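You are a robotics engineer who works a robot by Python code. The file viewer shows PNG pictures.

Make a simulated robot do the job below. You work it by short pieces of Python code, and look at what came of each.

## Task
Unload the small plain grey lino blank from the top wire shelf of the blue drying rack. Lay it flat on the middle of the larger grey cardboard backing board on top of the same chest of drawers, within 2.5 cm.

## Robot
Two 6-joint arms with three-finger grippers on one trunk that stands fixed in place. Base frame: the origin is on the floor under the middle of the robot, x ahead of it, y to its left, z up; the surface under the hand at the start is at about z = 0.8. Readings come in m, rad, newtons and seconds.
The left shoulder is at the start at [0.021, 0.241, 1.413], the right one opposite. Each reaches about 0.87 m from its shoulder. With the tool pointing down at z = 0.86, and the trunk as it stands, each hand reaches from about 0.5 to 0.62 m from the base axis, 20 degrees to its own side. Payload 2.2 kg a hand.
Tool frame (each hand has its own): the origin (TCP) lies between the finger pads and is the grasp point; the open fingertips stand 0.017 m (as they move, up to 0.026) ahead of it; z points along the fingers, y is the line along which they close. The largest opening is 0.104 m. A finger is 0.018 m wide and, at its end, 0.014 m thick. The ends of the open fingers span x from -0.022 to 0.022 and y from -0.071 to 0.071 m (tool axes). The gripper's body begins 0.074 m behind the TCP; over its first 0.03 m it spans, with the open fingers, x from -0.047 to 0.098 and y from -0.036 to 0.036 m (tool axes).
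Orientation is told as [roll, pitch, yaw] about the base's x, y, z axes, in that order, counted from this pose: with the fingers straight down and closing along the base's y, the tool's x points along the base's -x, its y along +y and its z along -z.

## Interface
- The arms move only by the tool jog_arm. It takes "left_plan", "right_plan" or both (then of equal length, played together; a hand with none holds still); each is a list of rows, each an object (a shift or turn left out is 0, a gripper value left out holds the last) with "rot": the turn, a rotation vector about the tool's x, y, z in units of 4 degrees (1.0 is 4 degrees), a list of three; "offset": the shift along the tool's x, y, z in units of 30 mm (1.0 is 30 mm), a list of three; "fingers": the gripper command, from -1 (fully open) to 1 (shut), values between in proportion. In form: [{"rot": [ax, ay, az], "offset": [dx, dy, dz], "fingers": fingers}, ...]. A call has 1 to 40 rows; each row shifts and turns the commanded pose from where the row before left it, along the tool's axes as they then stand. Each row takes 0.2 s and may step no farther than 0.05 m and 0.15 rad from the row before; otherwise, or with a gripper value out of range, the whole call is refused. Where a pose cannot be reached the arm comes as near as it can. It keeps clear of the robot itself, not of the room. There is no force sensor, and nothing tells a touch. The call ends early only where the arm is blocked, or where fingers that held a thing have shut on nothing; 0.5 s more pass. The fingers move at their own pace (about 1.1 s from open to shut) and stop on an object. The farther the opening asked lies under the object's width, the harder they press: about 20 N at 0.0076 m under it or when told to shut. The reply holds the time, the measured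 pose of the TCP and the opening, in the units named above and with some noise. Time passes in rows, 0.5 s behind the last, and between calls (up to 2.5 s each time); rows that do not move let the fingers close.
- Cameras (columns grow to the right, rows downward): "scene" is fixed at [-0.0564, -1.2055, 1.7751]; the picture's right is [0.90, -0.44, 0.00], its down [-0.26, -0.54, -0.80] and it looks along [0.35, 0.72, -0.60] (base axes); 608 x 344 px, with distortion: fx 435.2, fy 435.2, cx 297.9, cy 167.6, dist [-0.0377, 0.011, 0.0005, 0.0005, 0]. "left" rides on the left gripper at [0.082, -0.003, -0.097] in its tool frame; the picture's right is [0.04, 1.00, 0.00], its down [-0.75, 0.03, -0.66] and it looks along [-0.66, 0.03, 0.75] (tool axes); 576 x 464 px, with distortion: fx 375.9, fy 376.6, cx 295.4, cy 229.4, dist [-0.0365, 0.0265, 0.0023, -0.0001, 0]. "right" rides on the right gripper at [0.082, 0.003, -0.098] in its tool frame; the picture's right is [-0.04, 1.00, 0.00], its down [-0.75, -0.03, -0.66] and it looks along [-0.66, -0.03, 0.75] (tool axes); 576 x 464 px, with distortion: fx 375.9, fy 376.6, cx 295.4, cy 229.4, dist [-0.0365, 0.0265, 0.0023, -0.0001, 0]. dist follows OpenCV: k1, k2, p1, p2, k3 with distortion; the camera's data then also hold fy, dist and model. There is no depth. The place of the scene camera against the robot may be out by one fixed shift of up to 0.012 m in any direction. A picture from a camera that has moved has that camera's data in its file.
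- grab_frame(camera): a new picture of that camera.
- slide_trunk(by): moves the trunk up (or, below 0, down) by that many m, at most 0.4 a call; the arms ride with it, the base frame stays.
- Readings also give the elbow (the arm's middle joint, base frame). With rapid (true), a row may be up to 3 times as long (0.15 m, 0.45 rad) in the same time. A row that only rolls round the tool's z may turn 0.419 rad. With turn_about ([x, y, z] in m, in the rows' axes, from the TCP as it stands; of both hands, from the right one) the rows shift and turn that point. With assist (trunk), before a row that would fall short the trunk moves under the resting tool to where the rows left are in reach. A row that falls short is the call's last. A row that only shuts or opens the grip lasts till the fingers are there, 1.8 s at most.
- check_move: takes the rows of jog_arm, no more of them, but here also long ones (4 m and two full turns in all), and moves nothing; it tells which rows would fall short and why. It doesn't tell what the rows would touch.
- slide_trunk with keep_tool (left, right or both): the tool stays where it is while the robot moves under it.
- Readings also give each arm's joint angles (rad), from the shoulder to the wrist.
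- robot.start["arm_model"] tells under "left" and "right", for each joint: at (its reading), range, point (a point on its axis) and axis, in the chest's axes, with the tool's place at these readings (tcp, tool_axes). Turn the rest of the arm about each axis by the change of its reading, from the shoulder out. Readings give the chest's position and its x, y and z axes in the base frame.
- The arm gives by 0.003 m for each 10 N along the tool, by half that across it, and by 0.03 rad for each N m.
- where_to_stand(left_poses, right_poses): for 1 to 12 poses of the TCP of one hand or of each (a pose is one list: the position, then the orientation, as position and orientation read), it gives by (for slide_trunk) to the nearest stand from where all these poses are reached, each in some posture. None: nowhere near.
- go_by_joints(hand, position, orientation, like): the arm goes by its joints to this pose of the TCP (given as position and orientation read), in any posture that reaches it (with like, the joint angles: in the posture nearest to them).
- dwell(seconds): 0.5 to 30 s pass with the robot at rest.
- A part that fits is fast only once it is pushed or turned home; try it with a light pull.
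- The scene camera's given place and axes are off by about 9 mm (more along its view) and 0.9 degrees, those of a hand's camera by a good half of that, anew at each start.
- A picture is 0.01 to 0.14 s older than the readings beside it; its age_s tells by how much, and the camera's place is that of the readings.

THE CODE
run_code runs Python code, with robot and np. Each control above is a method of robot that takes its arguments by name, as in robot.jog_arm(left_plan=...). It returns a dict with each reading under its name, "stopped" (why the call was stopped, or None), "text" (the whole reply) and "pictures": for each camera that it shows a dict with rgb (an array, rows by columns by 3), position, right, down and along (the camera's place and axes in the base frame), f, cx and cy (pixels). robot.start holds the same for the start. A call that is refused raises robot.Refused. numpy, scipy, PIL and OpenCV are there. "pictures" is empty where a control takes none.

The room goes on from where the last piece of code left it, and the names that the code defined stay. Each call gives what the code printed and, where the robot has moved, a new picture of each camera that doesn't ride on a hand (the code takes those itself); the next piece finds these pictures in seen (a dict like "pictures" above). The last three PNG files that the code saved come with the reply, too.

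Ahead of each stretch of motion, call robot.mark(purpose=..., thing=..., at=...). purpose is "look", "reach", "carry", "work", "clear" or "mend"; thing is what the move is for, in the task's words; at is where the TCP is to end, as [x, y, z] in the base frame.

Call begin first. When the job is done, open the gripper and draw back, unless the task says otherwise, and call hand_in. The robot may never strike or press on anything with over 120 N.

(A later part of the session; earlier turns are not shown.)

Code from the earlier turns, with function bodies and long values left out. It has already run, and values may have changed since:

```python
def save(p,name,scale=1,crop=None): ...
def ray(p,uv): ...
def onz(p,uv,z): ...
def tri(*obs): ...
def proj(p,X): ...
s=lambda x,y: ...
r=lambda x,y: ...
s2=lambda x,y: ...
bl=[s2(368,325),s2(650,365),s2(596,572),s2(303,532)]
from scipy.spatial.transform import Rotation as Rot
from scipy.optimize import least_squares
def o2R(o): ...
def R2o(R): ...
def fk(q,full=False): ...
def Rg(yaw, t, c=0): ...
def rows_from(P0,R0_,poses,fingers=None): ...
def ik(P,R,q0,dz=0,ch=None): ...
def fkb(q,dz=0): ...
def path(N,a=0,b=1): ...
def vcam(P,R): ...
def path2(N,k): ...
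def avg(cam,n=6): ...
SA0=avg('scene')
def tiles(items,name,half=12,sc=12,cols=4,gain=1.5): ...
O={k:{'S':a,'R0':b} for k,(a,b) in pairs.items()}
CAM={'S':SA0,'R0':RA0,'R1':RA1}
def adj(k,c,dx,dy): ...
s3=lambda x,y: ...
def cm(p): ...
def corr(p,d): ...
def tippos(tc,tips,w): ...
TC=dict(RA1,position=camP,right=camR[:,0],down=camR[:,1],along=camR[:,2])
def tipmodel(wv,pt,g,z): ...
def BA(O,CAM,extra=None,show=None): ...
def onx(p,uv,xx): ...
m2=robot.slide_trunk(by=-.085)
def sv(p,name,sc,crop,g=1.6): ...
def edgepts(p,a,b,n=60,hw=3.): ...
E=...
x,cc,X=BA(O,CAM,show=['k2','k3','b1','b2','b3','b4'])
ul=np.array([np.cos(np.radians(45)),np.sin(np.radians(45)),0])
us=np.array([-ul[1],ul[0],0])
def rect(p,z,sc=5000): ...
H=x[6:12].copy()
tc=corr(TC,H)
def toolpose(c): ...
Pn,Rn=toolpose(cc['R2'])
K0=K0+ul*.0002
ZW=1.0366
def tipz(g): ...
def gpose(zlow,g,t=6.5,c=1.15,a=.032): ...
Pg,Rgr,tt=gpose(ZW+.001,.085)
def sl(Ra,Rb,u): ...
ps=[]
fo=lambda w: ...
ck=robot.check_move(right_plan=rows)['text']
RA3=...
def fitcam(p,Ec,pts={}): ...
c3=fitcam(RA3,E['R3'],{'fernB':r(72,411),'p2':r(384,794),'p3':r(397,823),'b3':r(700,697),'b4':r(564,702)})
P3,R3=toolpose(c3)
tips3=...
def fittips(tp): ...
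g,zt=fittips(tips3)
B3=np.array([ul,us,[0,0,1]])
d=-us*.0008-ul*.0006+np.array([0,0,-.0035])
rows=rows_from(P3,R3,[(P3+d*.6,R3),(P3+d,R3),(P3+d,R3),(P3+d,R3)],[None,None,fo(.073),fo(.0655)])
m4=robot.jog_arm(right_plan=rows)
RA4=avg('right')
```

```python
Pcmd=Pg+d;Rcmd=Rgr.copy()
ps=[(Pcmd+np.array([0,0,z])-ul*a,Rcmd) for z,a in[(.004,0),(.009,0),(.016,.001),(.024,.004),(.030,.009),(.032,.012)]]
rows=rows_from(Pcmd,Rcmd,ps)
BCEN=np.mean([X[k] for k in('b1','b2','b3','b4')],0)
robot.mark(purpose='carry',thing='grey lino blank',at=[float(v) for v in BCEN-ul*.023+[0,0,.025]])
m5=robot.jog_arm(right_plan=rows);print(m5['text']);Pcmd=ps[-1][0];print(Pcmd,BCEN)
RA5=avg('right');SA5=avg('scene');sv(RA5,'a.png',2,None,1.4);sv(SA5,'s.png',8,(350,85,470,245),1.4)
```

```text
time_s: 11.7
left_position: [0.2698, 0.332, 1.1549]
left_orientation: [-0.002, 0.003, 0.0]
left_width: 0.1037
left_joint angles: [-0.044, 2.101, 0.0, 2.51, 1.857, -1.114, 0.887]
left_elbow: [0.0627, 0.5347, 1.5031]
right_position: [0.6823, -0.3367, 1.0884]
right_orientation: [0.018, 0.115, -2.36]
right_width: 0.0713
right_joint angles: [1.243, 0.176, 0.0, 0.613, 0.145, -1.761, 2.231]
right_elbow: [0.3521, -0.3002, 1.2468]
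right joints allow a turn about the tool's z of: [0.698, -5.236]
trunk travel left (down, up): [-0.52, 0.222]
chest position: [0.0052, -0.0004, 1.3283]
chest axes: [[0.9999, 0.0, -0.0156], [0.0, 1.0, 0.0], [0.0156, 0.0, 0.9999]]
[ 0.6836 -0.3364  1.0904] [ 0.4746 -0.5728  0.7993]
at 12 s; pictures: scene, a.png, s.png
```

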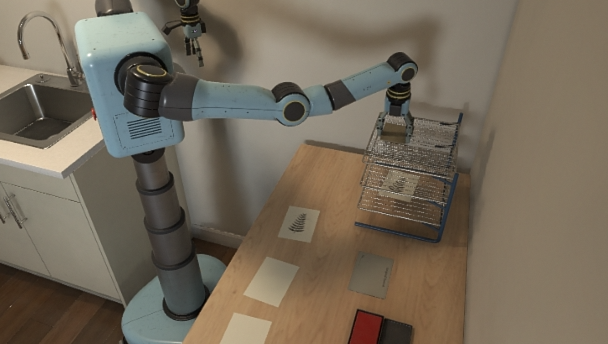

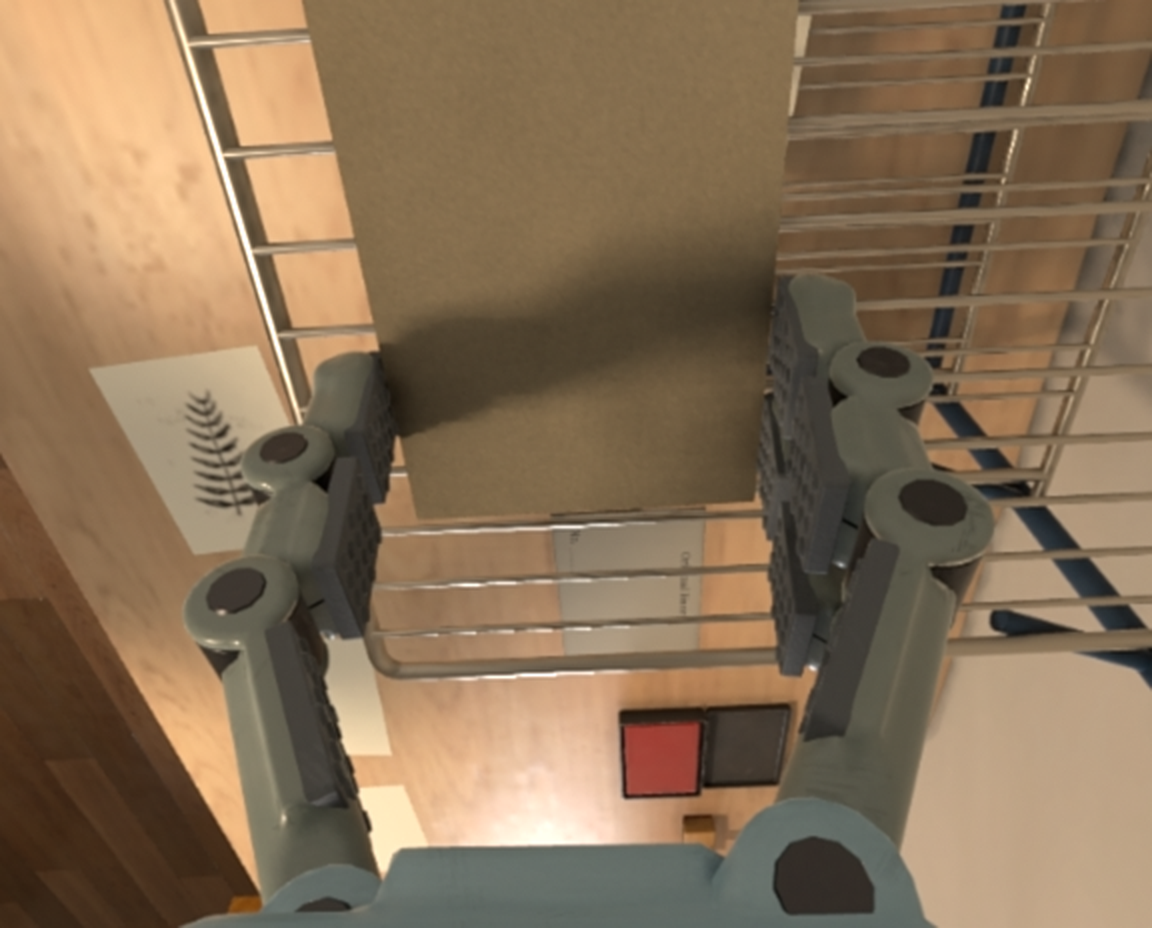

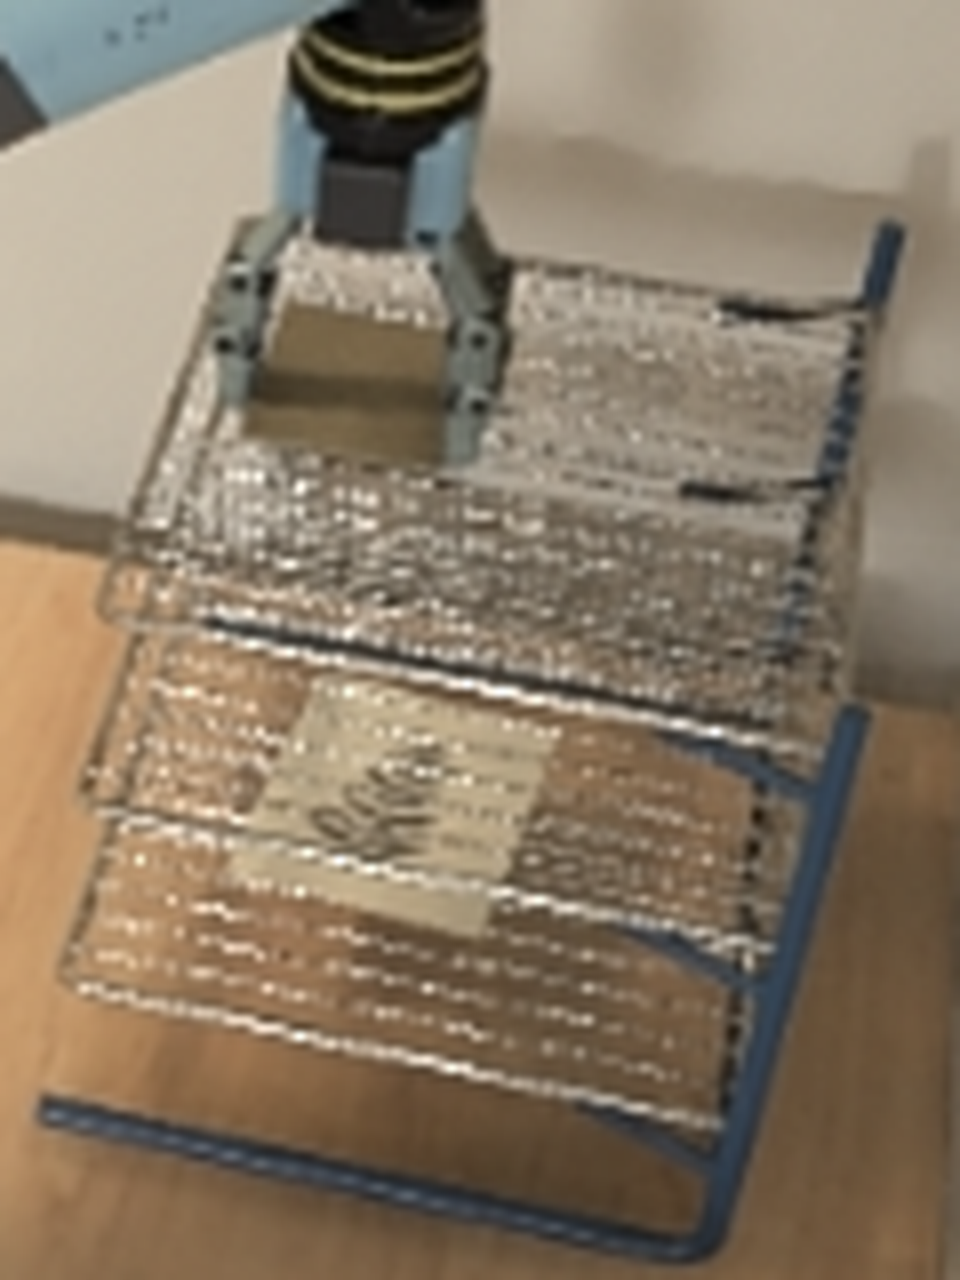

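```python
E['R5']={'L':edgepts(RA5,r(304,6),r(372,320)),'R':edgepts(RA5,r(799,6),r(777,265)),'N':edgepts(RA5,r(422,518),r(748,501),hw=2)}
E['R4']={'L':edgepts(RA4,r(304,6),r(372,320)),'R':edgepts(RA4,r(799,6),r(777,265)),'N':edgepts(RA4,r(422,518),r(748,501),hw=2)}
for c in('R4','R5'):
    print([np.polyval(np.polyfit(E[c][e][:,1],E[c][e][:,0],1),[0,130]) for e in 'LR'],np.polyval(np.polyfit(*E[c]['N'].T,1),[210,370]))
c4=fitcam(RA4,E['R4'],{'fernB':r(68,413),'p3':r(395,823),'b3':r(697,695),'b4':r(561,701)})
P4,R4=toolpose(c4);print(P4,np.degrees(R2o(R4)))
# blank length from the scene view
for u in bl: print(((onz(cc['S'],u,K0[2])-K0)@B3.T*1000).round(1))
Cb=K0+ul*.0525
ct=R4.T@(Cb-P4);print('centre in tool',ct)
e1=(X['b1']-X['b4']+X['b2']-X['b3']);byaw=np.degrees(np.arctan2(e1[1],e1[0]));print(byaw)
Rpl=Rot.from_euler('z',byaw-45,degrees=True).as_matrix()@R4
Ppl=BCEN+[0,0,.0033]-Rpl@ct;print(Ppl)
CH=np.array(m5['chest position']);CA=np.array(m5['chest axes']).T
def carry(N,lean):
    Pe=Ppl+[0,0,.025];out=[]
    ctrl=np.array([Pcmd,Pcmd-ul*.17+[0,0,.004],Pcmd-ul*.27+[0,0,.006],[Pe[0],Pe[1],Pcmd[2]+.004],[Pe[0],Pe[1],Pcmd[2]-.07],Pe])
    from scipy.special import comb
    us_=np.linspace(0,1,400);Bz=sum(comb(5,k)*(us_**k*(1-us_)**(5-k))[:,None]*ctrl[k] for k in range(6))
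    L=np.r_[0,np.cumsum(np.linalg.norm(np.diff(Bz,axis=0),axis=1))]
    for i in range(1,N+1):
        u=i/N;u=.15*u+.85*(3*u*u-2*u**3)
        P=np.array([np.interp(u*L[-1],L,Bz[:,k]) for k in range(3)])
        R=Rot.from_rotvec(np.array([0,-1,0])*np.radians(lean)*np.sin(np.pi*min(u/.85,1))**2).as_matrix()@sl(Rcmd,Rpl,u)
        out.append((P,R))
    return out
for lean in (0,5,9):
    ps=carry(26,lean);q=m5['right_joint angles'];js=[]
    for P,R in ps:
        q,e=ik(P,R,q);js.append((q[3],q[5],e))
    print(lean,np.array(js).T.round(3));print(robot.check_move(right_plan=rows_from(Pcmd,Rcmd,ps))['text'])
print(np.array([(P-K0)@B3.T for P,R in ps]).T.round(3))
```

```text
[array([148.4982, 177.1798]), array([398.8909, 387.5183])] [259.4586 250.9002]
[array([150.3435, 179.2254]), array([398.9464, 387.6763])] [259.4485 250.6717]
d [-0.001  -0.0016  0.0021 -0.0015  0.0018  0.0017] 0.5215460441458096
[ 0.6923 -0.3271  1.0636] [   1.6207    6.7809 -135.1618]
[101.2  36.5   0. ]
[104.6 -38.1   0. ]
[  2.2 -37.8   0. ]
[-3.  35.2  0. ]
centre in tool [ 0.02   -0.0008  0.0262]
44.92125424232375
[ 0.4583 -0.589   0.8262]
0 [[ 0.641  0.703  0.777  0.857  0.938  1.017  1.093  1.143  1.199  1.265
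   1.326  1.367  1.38   1.385  1.374  1.351  1.321  1.285  1.246  1.203
   1.16   1.117  1.077  1.042  1.015  0.998]
 [-1.777 -1.809 -1.848 -1.888 -1.929 -1.967 -2.002 -2.007 -2.007 -2.007
  -2.007 -2.007 -2.007 -1.956 -1.886 -1.815 -1.753 -1.698 -1.65  -1.606
  -1.566 -1.53  -1.498 -1.472 -1.453 -1.442]
 [ 0.     0.     0.     0.     0.     0.     0.     0.006  0.012  0.015
   0.014  0.009  0.001  0.     0.     0.     0.     0.     0.     0.
   0.     0.     0.     0.     0.     0.   ]]
right hand would fall short: row 8, 9, 10, 11 (row 8: joint 5 at its end (1 is at the shoulder); short by 0.013 m and 0.0 rad; another posture of the arm reaches the last pose; with assist the robot looks for a place from which the rows are in reach)
5 [[ 0.641  0.705  0.783  0.87   0.961  1.053  1.143  1.226  1.301  1.363
   1.41   1.44   1.452  1.444  1.419  1.382  1.338  1.293  1.248  1.203
   1.16   1.117  1.077  1.042  1.015  0.998]
 [-1.777 -1.809 -1.848 -1.888 -1.926 -1.959 -1.986 -2.003 -2.007 -2.003
  -1.986 -1.957 -1.917 -1.867 -1.813 -1.765 -1.724 -1.686 -1.647 -1.606
  -1.566 -1.53  -1.498 -1.472 -1.453 -1.442]
 [ 0.     0.     0.     0.     0.     0.     0.     0.     0.     0.
   0.     0.     0.     0.     0.     0.     0.     0.     0.     0.
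   0.     0.     0.     0.     0.     0.   ]]
every row is in reach
9 [[ 0.641  0.706  0.788  0.88   0.979  1.08   1.18   1.274  1.357  1.425
   1.473  1.501  1.506  1.489  1.453  1.405  1.352  1.299  1.249  1.203
   1.16   1.117  1.077  1.042  1.015  0.998]
 [-1.777 -1.81  -1.848 -1.887 -1.923 -1.952 -1.971 -1.977 -1.969 -1.948
  -1.915 -1.875 -1.831 -1.787 -1.749 -1.722 -1.701 -1.677 -1.645 -1.606
  -1.566 -1.53  -1.498 -1.472 -1.453 -1.442]
 [ 0.     0.     0.     0.     0.     0.     0.     0.     0.     0.
   0.     0.     0.     0.     0.     0.     0.     0.     0.     0.
   0.     0.     0.     0.     0.     0.   ]]
every row is in reach
[[ 0.012  0.003 -0.009 -0.024 -0.042 -0.062 -0.084 -0.109 -0.134 -0.161
  -0.189 -0.218 -0.246 -0.272 -0.293 -0.306 -0.314 -0.317 -0.319 -0.32
  -0.321 -0.321 -0.321 -0.321 -0.321 -0.321]
 [-0.    -0.    -0.    -0.    -0.    -0.    -0.001 -0.001 -0.002 -0.003
  -0.004 -0.006 -0.008 -0.011 -0.014 -0.016 -0.018 -0.019 -0.019 -0.019
  -0.02  -0.02  -0.02  -0.02  -0.02  -0.02 ]
 [ 0.051  0.051  0.051  0.051  0.052  0.052  0.053  0.053  0.053  0.053
   0.051  0.048  0.042  0.031  0.012 -0.012 -0.038 -0.063 -0.087 -0.11
  -0.13  -0.148 -0.163 -0.175 -0.184 -0.189]]
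at 12 s; pictures: scene
```

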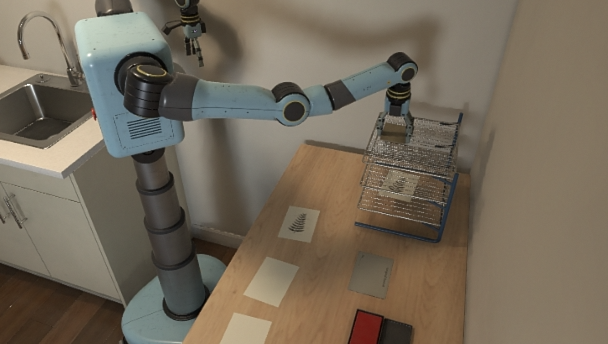

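```python
c4=fitcam(RA4,E['R5'],{'fernB':r(68,413),'p3':r(395,823),'b3':r(697,695),'b4':r(561,701)})
P4,R4=toolpose(c4);ct=R4.T@(Cb-P4);print(P4,np.degrees(R2o(R4)),ct)
Rpl=Rot.from_euler('z',byaw-45,degrees=True).as_matrix()@R4;Ppl=BCEN+[0,0,.0033]-Rpl@ct;print(Ppl)
ps=carry(26,8);rows=rows_from(Pcmd,Rcmd,ps)
ck=robot.check_move(right_plan=rows)['text'];print(ck)
if ck.startswith('every'):
    robot.mark(purpose='carry',thing='grey lino blank',at=[float(v) for v in Ppl])
    m6=robot.jog_arm(right_plan=rows);print(m6['text']);Pcmd,Rcmd=ps[-1]
    RA6=avg('right');SA6=avg('scene');sv(RA6,'a.png',2,None,1.3);sv(SA6,'s.png',8,(320,200,430,320),1.3)
```

```text
d [-0.0016 -0.0015  0.0008 -0.0012  0.0031  0.0027] 0.6056772493723505
[ 0.6926 -0.3263  1.0646] [   1.7194    6.7989 -135.1583] [ 0.0192 -0.0005  0.0272]
[ 0.4586 -0.5882  0.8273]
every row is in reach
time_s: 17.4
left_position: [0.2697, 0.3319, 1.1548]
left_orientation: [-0.002, 0.003, 0.0]
left_width: 0.1037
left_joint angles: [-0.045, 2.101, 0.0, 2.51, 1.857, -1.112, 0.888]
left_elbow: [0.0627, 0.5347, 1.5031]
right_position: [0.457, -0.5877, 0.8506]
right_orientation: [0.029, 0.12, -2.364]
right_width: 0.0713
right_joint angles: [0.396, 0.731, 0.0, 1.005, 0.77, -1.44, 1.988]
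right_elbow: [0.1461, -0.4739, 1.103]
right joints allow a turn about the tool's z of: [0.873, -4.887]
trunk travel left (down, up): [-0.52, 0.222]
chest position: [0.005, -0.0005, 1.3283]
chest axes: [[0.9999, 0.0, -0.0154], [0.0, 1.0, 0.0001], [0.0154, -0.0001, 0.9999]]
at 17 s; pictures: scene, a.png, s.png
```

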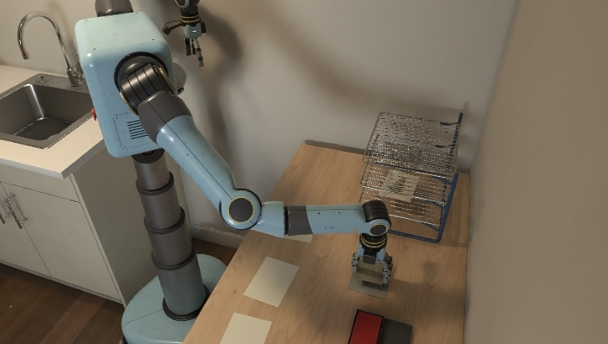

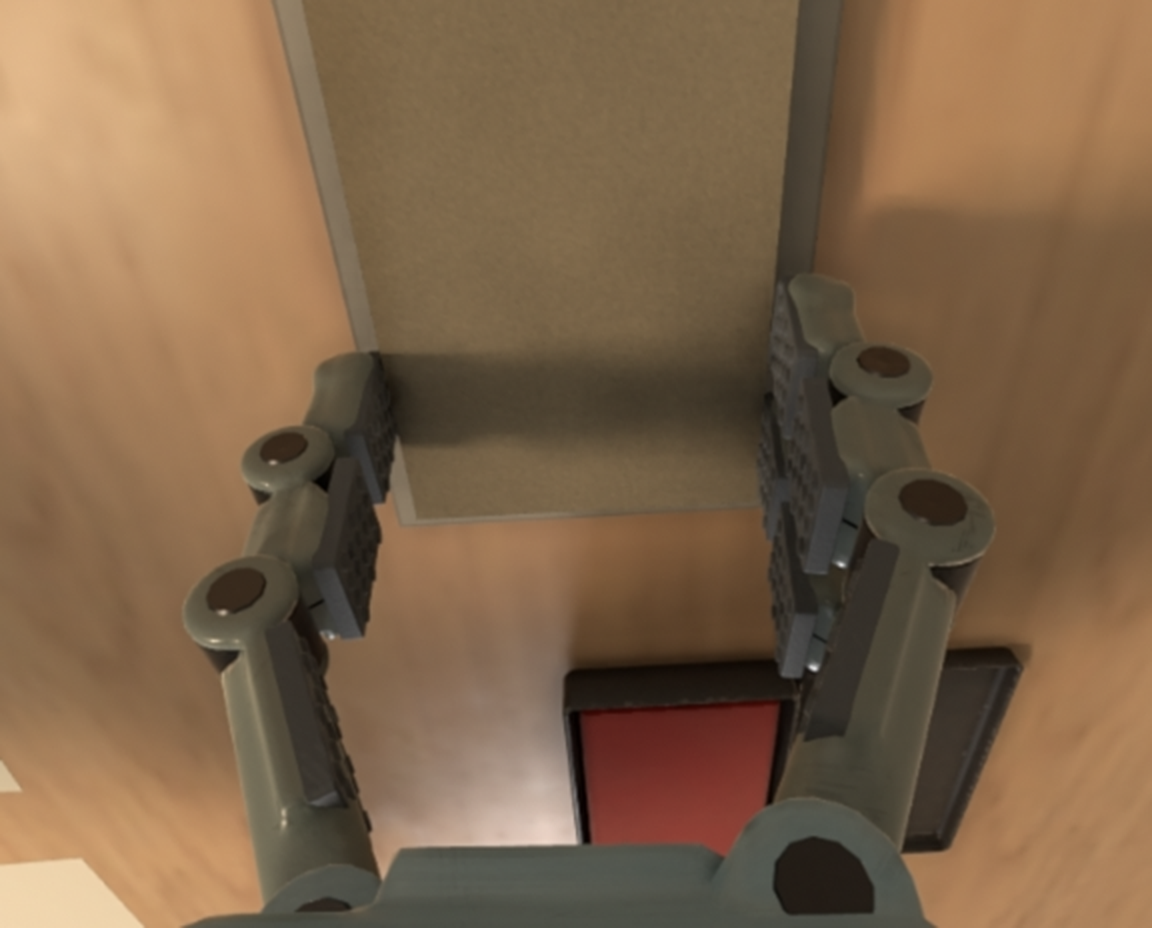

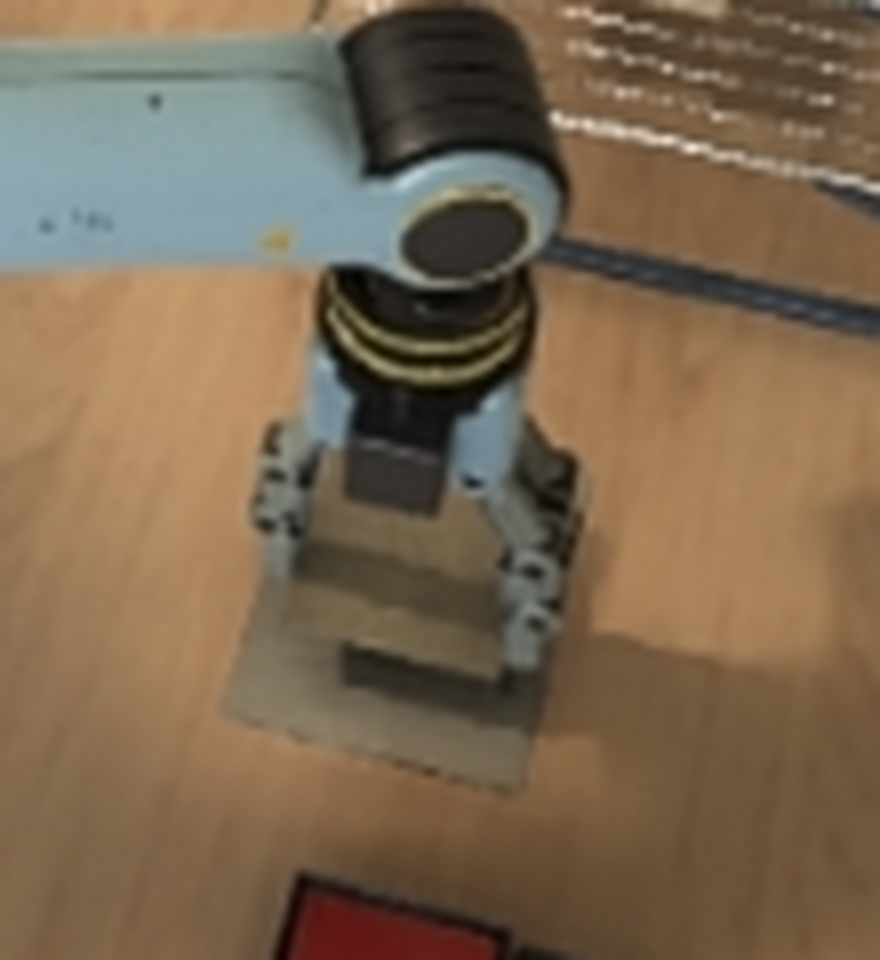

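```python
EB={'L':edgepts(RA6,r(273,6),r(354,340)),'R':edgepts(RA6,r(844,6),r(815,266)),'N':edgepts(RA6,r(406,526),r(752,509),hw=1.5)}
c6=corr(RA6,H);P6,R6=toolpose(c6);print(P6,np.degrees(R2o(R6)),Pcmd)
for z in (.795,.797,.799,.801):
    o=[]
    for e in 'LRN':
        P=np.array([onz(c6,u,z) for u in EB[e]])-BCEN
        ft=np.polyfit(P@ul,P@us,1) if e!='N' else np.polyfit(P@us,P@ul,1)
        o+=[np.degrees(ft[0]),ft[1]*1000]
    print(z,np.round(o,2),'width',round(o[1]-o[3],2))
print('blank centre now',(P6+R6@ct-BCEN)@B3.T)
# board width from the earlier views
for c,Ls in (('R0',{'L':('b1','b4'),'R':('b2','b3'),'N':('b3','b4'),'F':('b1','b2')}),):
    v={}
    for e,(a,b) in Ls.items():
        a=np.array(O[a][c]);b=np.array(O[b][c]);pts=edgepts(CAM[c],a+(b-a)*.08,b+(a-b)*.08,hw=2)
        P=np.array([onz(cc[c],u,.799) for u in pts])-BCEN;v[e]=np.mean(P@(us if e in 'LR' else ul))
    print(c,v,v['L']-v['R'],v['F']-v['N'])
CAM['R6']=RA6
for k,v in {'b4':(400,526),'red1':(778,703),'red2':(580,713),'p2':(22,791),'p3':(81,858)}.items(): O[k]['R6']=r(*v)
x6,cc6,X6=BA(O,CAM,show=['b1','b2','b3','b4','k2']);print(cc6['R6']['position'],c6['position'])
```

```text
[ 0.4575 -0.5873  0.8498] [   1.5152    6.9067 -135.3523] [ 0.4586 -0.5882  0.8523]
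0.795 [ -0.04  53.79  -0.08 -52.57  -0.05 -78.39] width 106.36
0.797 [ -0.04  53.1   -0.08 -51.94  -0.05 -76.8 ] width 105.05
0.799 [ -0.04  52.41  -0.08 -51.32  -0.05 -75.21] width 103.73
0.801 [ -0.04  51.72  -0.08 -50.7   -0.05 -73.63] width 102.42
blank centre now [-0.0001  0.0014  0.0258]
R0 {'L': np.float64(0.05280878262966678), 'R': np.float64(-0.05342813349144841), 'N': np.float64(-0.07329476231707824), 'F': np.float64(0.07369796739105779)} 0.10623691612111519 0.14699272970813604
rms 0.7228394434815288 S [-0.0045 -0.0074 -0.0078 -0.0097 -0.001   0.0099] H [ 0.0032 -0.0024 -0.0046  0.     -0.0015  0.0007] [0.0003 0.0006 0.0018 0.0019 0.0017 0.0018] 
views [[-0.0002  0.0001 -0.0002  0.0004 -0.0007  0.0008]
 [ 0.0001  0.0016  0.0011 -0.0009  0.001   0.0013]
 [-0.0002 -0.0008 -0.0002  0.     -0.0005  0.0001]
 [ 0.0001 -0.0003 -0.0002  0.0005 -0.0004 -0.0018]] 
tips [0.0177 0.0261 0.1193 0.0167 0.1014 0.0203] [0.0004 0.0005 0.0014 0.0007 0.0012 0.0009]
b1 [ 0.4888 -0.4845  0.8001] [0.0007 0.0008 0.0018]
b2 [ 0.5625 -0.5581  0.8002] [0.0007 0.0008 0.0019]
b3 [ 0.4577 -0.6618  0.8001] [0.0008 0.0008 0.0019]
b4 [ 0.3848 -0.588   0.7999] [0.0007 0.0007 0.0018]
k2 [ 0.6983 -0.3747  1.0415] [0.0008 0.0008 0.0018]
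[ 0.5134 -0.5375  0.9598] [ 0.5116 -0.5389  0.9569]
at 17 s; pictures: none, as the robot has not moved
```

```python
d=-ul*.0025-us*.0008+np.array([0,0,-.0248])
ps=[(Pcmd+d*[min(1,u*1.3),min(1,u*1.3),u],Rcmd) for u in (.2,.47,.72,.88,.96,1)]
robot.mark(purpose='carry',thing='grey lino blank',at=[float(v) for v in P6+d])
m7=robot.jog_arm(right_plan=rows_from(Pcmd,Rcmd,ps));print(m7['text']);Pcmd=ps[-1][0]
RA7=avg('right');SA7=avg('scene');sv(RA7,'a.png',2,None,1.3);sv(SA7,'s.png',8,(320,200,430,320),1.3)
c7=corr(RA7,H);P7,R7=toolpose(c7);print(P7-P6,np.degrees(R2o(R7)))
```

```text
time_s: 18.8
left_position: [0.2694, 0.3321, 1.1548]
left_orientation: [-0.002, 0.003, 0.0]
left_width: 0.1037
left_joint angles: [-0.045, 2.101, 0.0, 2.51, 1.857, -1.112, 0.888]
left_elbow: [0.0627, 0.5347, 1.5031]
right_position: [0.457, -0.5892, 0.8265]
right_orientation: [0.024, 0.122, -2.361]
right_width: 0.0713
right_joint angles: [0.424, 0.702, 0.0, 0.908, 0.744, -1.384, 1.936]
right_elbow: [0.158, -0.4644, 1.103]
right joints allow a turn about the tool's z of: [1.047, -4.887]
trunk travel left (down, up): [-0.52, 0.222]
chest position: [0.0047, -0.0002, 1.3284]
chest axes: [[0.9999, 0.0, -0.0151], [0.0, 1.0, -0.0002], [0.0151, 0.0002, 0.9999]]
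[-0.0017 -0.0017 -0.0216] [   1.367     6.929  -135.3719]
at 19 s; pictures: scene, a.png, s.png
```

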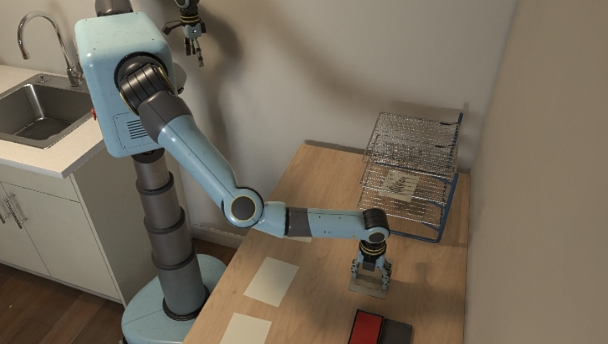

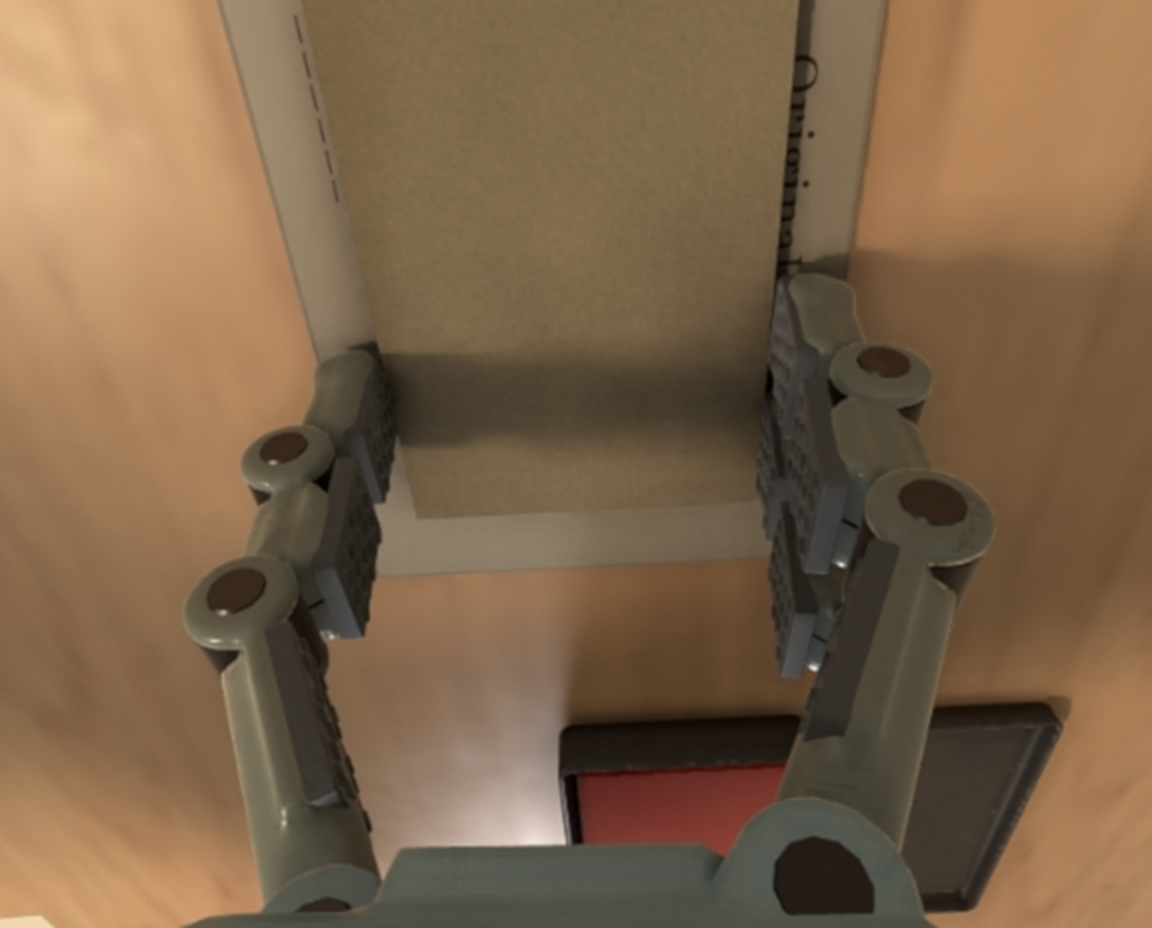

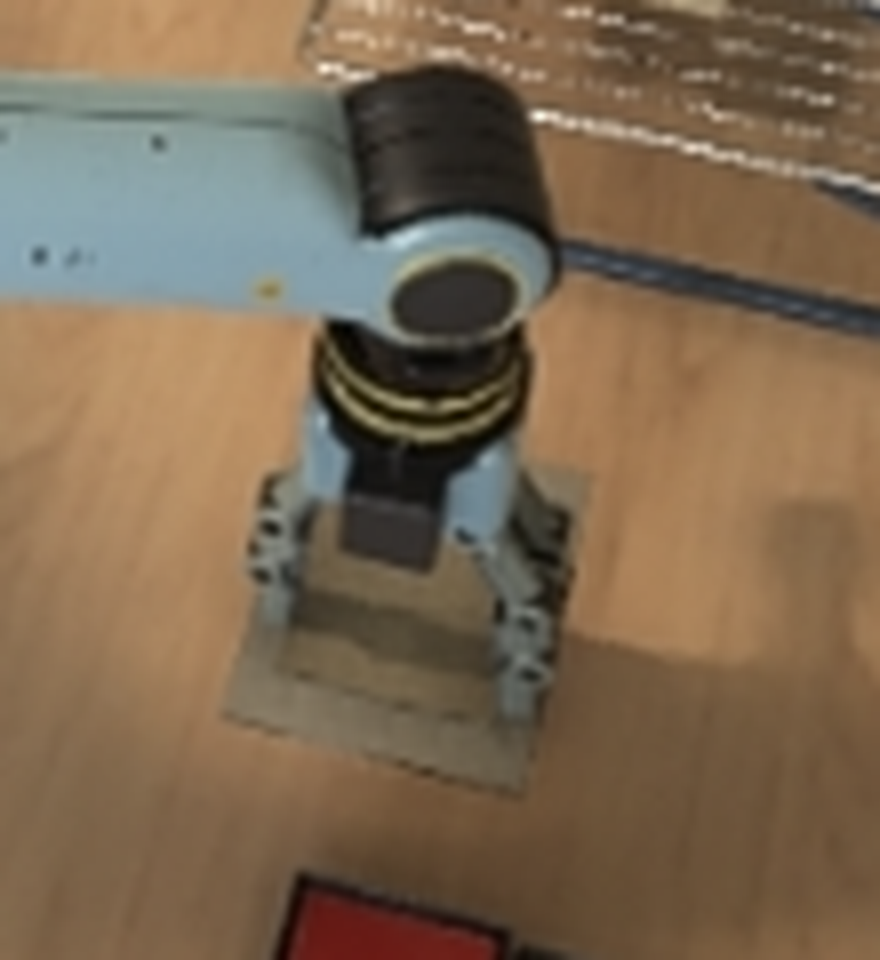

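```python
side=ul*.035+us*.05
seq=[(.0008,0,fo(.076)),(.0012,0,fo(.084)),(.002,0,None),(.008,0,None),(.022,.02,None),(.045,.12,-1),(.075,.33,None),(.105,.6,None),(.128,.83,None),(.141,.96,None),(.145,1,None)]
ps=[(Pcmd+np.array([0,0,z])+side*u,Rcmd) for z,u,_ in seq]
rows=rows_from(Pcmd,Rcmd,ps,[f for *_,f in seq])
ck=robot.check_move(right_plan=rows)['text'];print(ck)
if ck.startswith('every'):
    robot.mark(purpose='clear',thing='grey lino blank',at=[float(v) for v in ps[-1][0]])
    m8=robot.jog_arm(right_plan=rows);print(m8['text']);Pcmd=ps[-1][0]
    RA8=avg('right');SA8=avg('scene');sv(RA8,'a.png',2,None,1.3)
    both=dict(rgbf=np.hstack([SA0['rgbf'][80:,210:500],SA8['rgbf'][80:,210:500]]));sv(both,'s.png',3,None,1.2)
```

```text
every row is in reach
time_s: 21.8
left_position: [0.2697, 0.332, 1.1548]
left_orientation: [-0.001, 0.003, 0.0]
left_width: 0.1037
left_joint angles: [-0.045, 2.103, 0.0, 2.51, 1.857, -1.112, 0.887]
left_elbow: [0.0627, 0.5347, 1.5031]
right_position: [0.4453, -0.5284, 0.9713]
right_orientation: [0.032, 0.121, -2.361]
right_width: 0.1041
right_joint angles: [0.281, 0.885, 0.0, 1.524, 0.941, -1.7, 2.337]
right_elbow: [0.1088, -0.507, 1.1257]
right joints allow a turn about the tool's z of: [0.524, -5.236]
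trunk travel left (down, up): [-0.52, 0.222]
chest position: [0.005, -0.0004, 1.3283]
chest axes: [[0.9999, 0.0, -0.0155], [0.0, 1.0, 0.0], [0.0155, 0.0, 0.9999]]
at 22 s; pictures: scene, a.png, s.png
```

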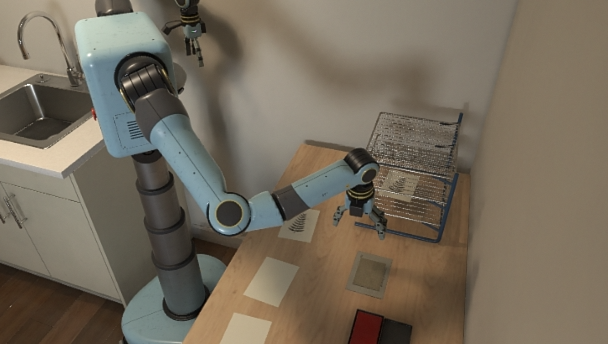

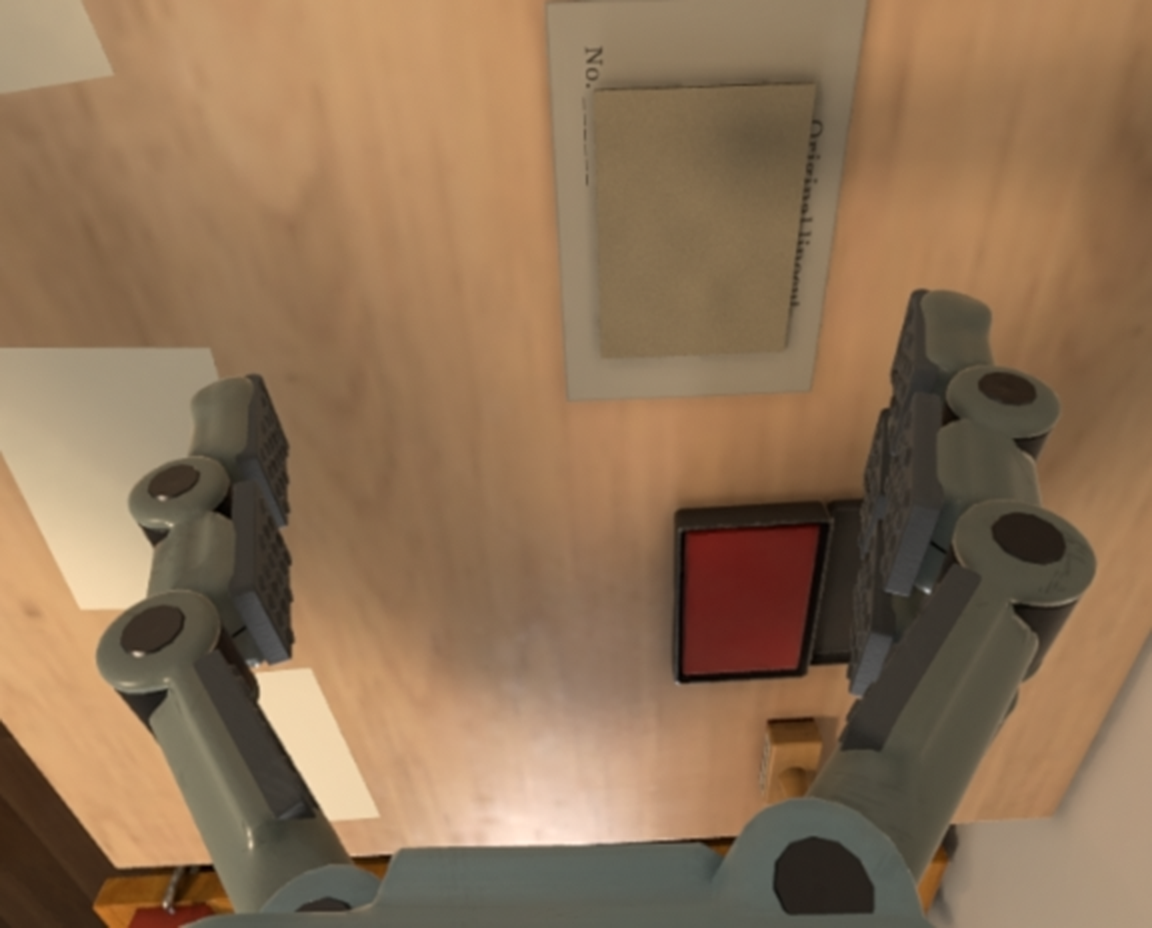

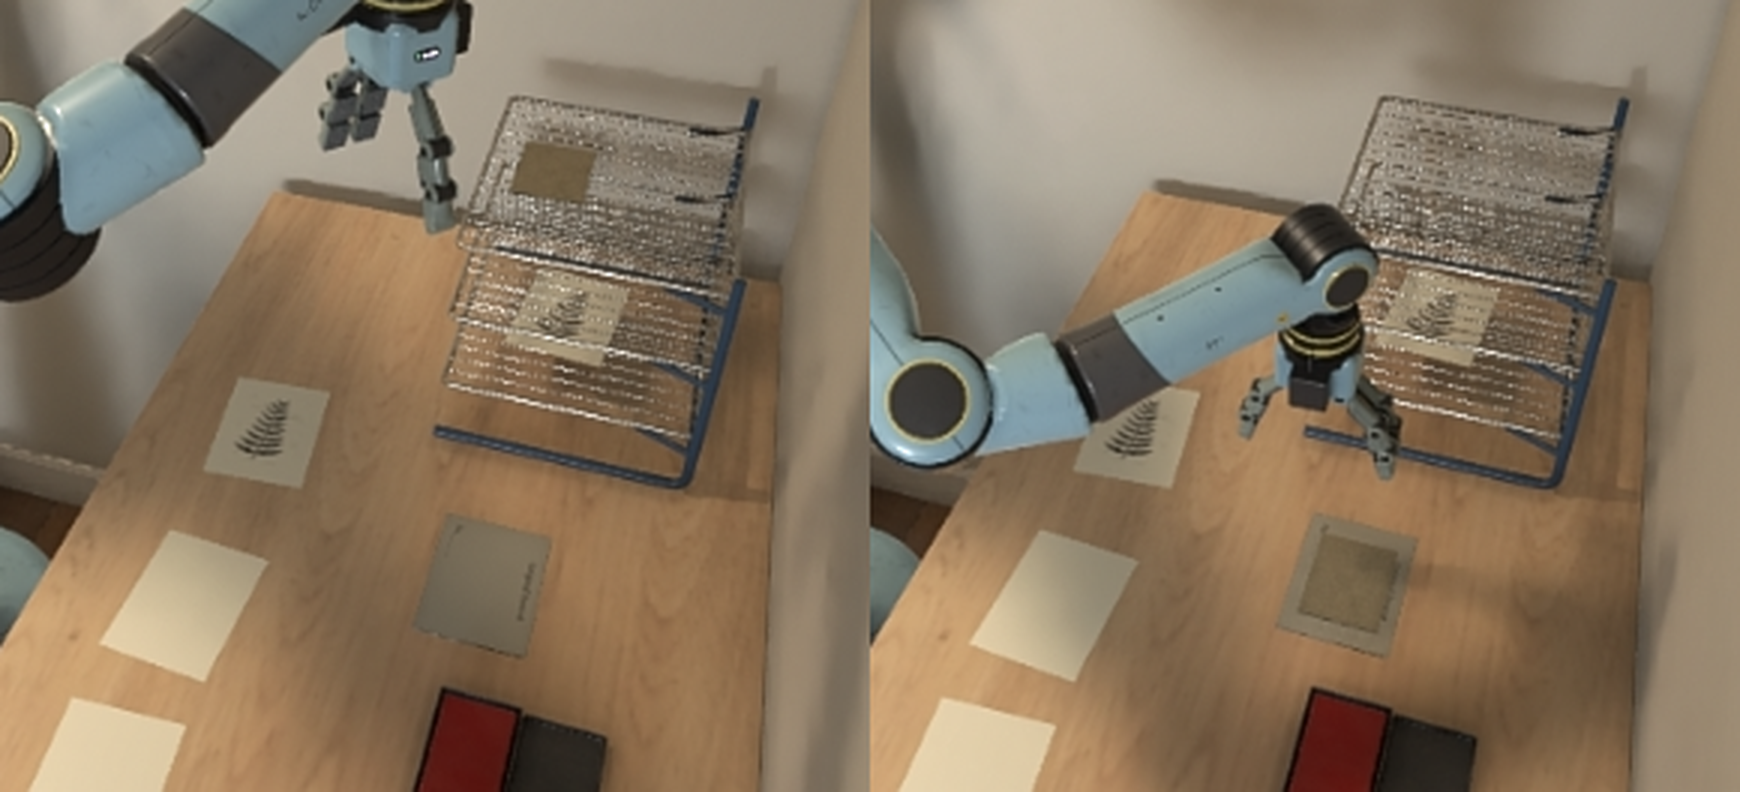

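```python
c8=corr(RA8,H)
b=np.array([onz(c8,r(*u),.797) for u in[(547,3),(869,-6),(811,391),(569,401)]])
k=np.array([onz(c8,r(*u),.8002) for u in[(593,91),(816,85),(786,351),(602,358)]])
print(b.mean(0),k.mean(0),np.linalg.norm((b.mean(0)-k.mean(0))[:2]))
print([round(np.linalg.norm(k[i]-k[i-1]),4) for i in range(4)],[round(np.linalg.norm(b[i]-b[i-1]),4) for i in range(4)])
```

```text
[ 0.469  -0.5727  0.797 ] [ 0.4672 -0.5744  0.8002] 0.002437138761635721
[np.float64(0.1002), np.float64(0.0758), np.float64(0.0998), np.float64(0.0758)] [np.float64(0.1477), np.float64(0.1045), np.float64(0.1469), np.float64(0.1043)]
at 22 s; pictures: none, as the robot has not moved
```

Request:
hand_in()

```text
Handed in.
```

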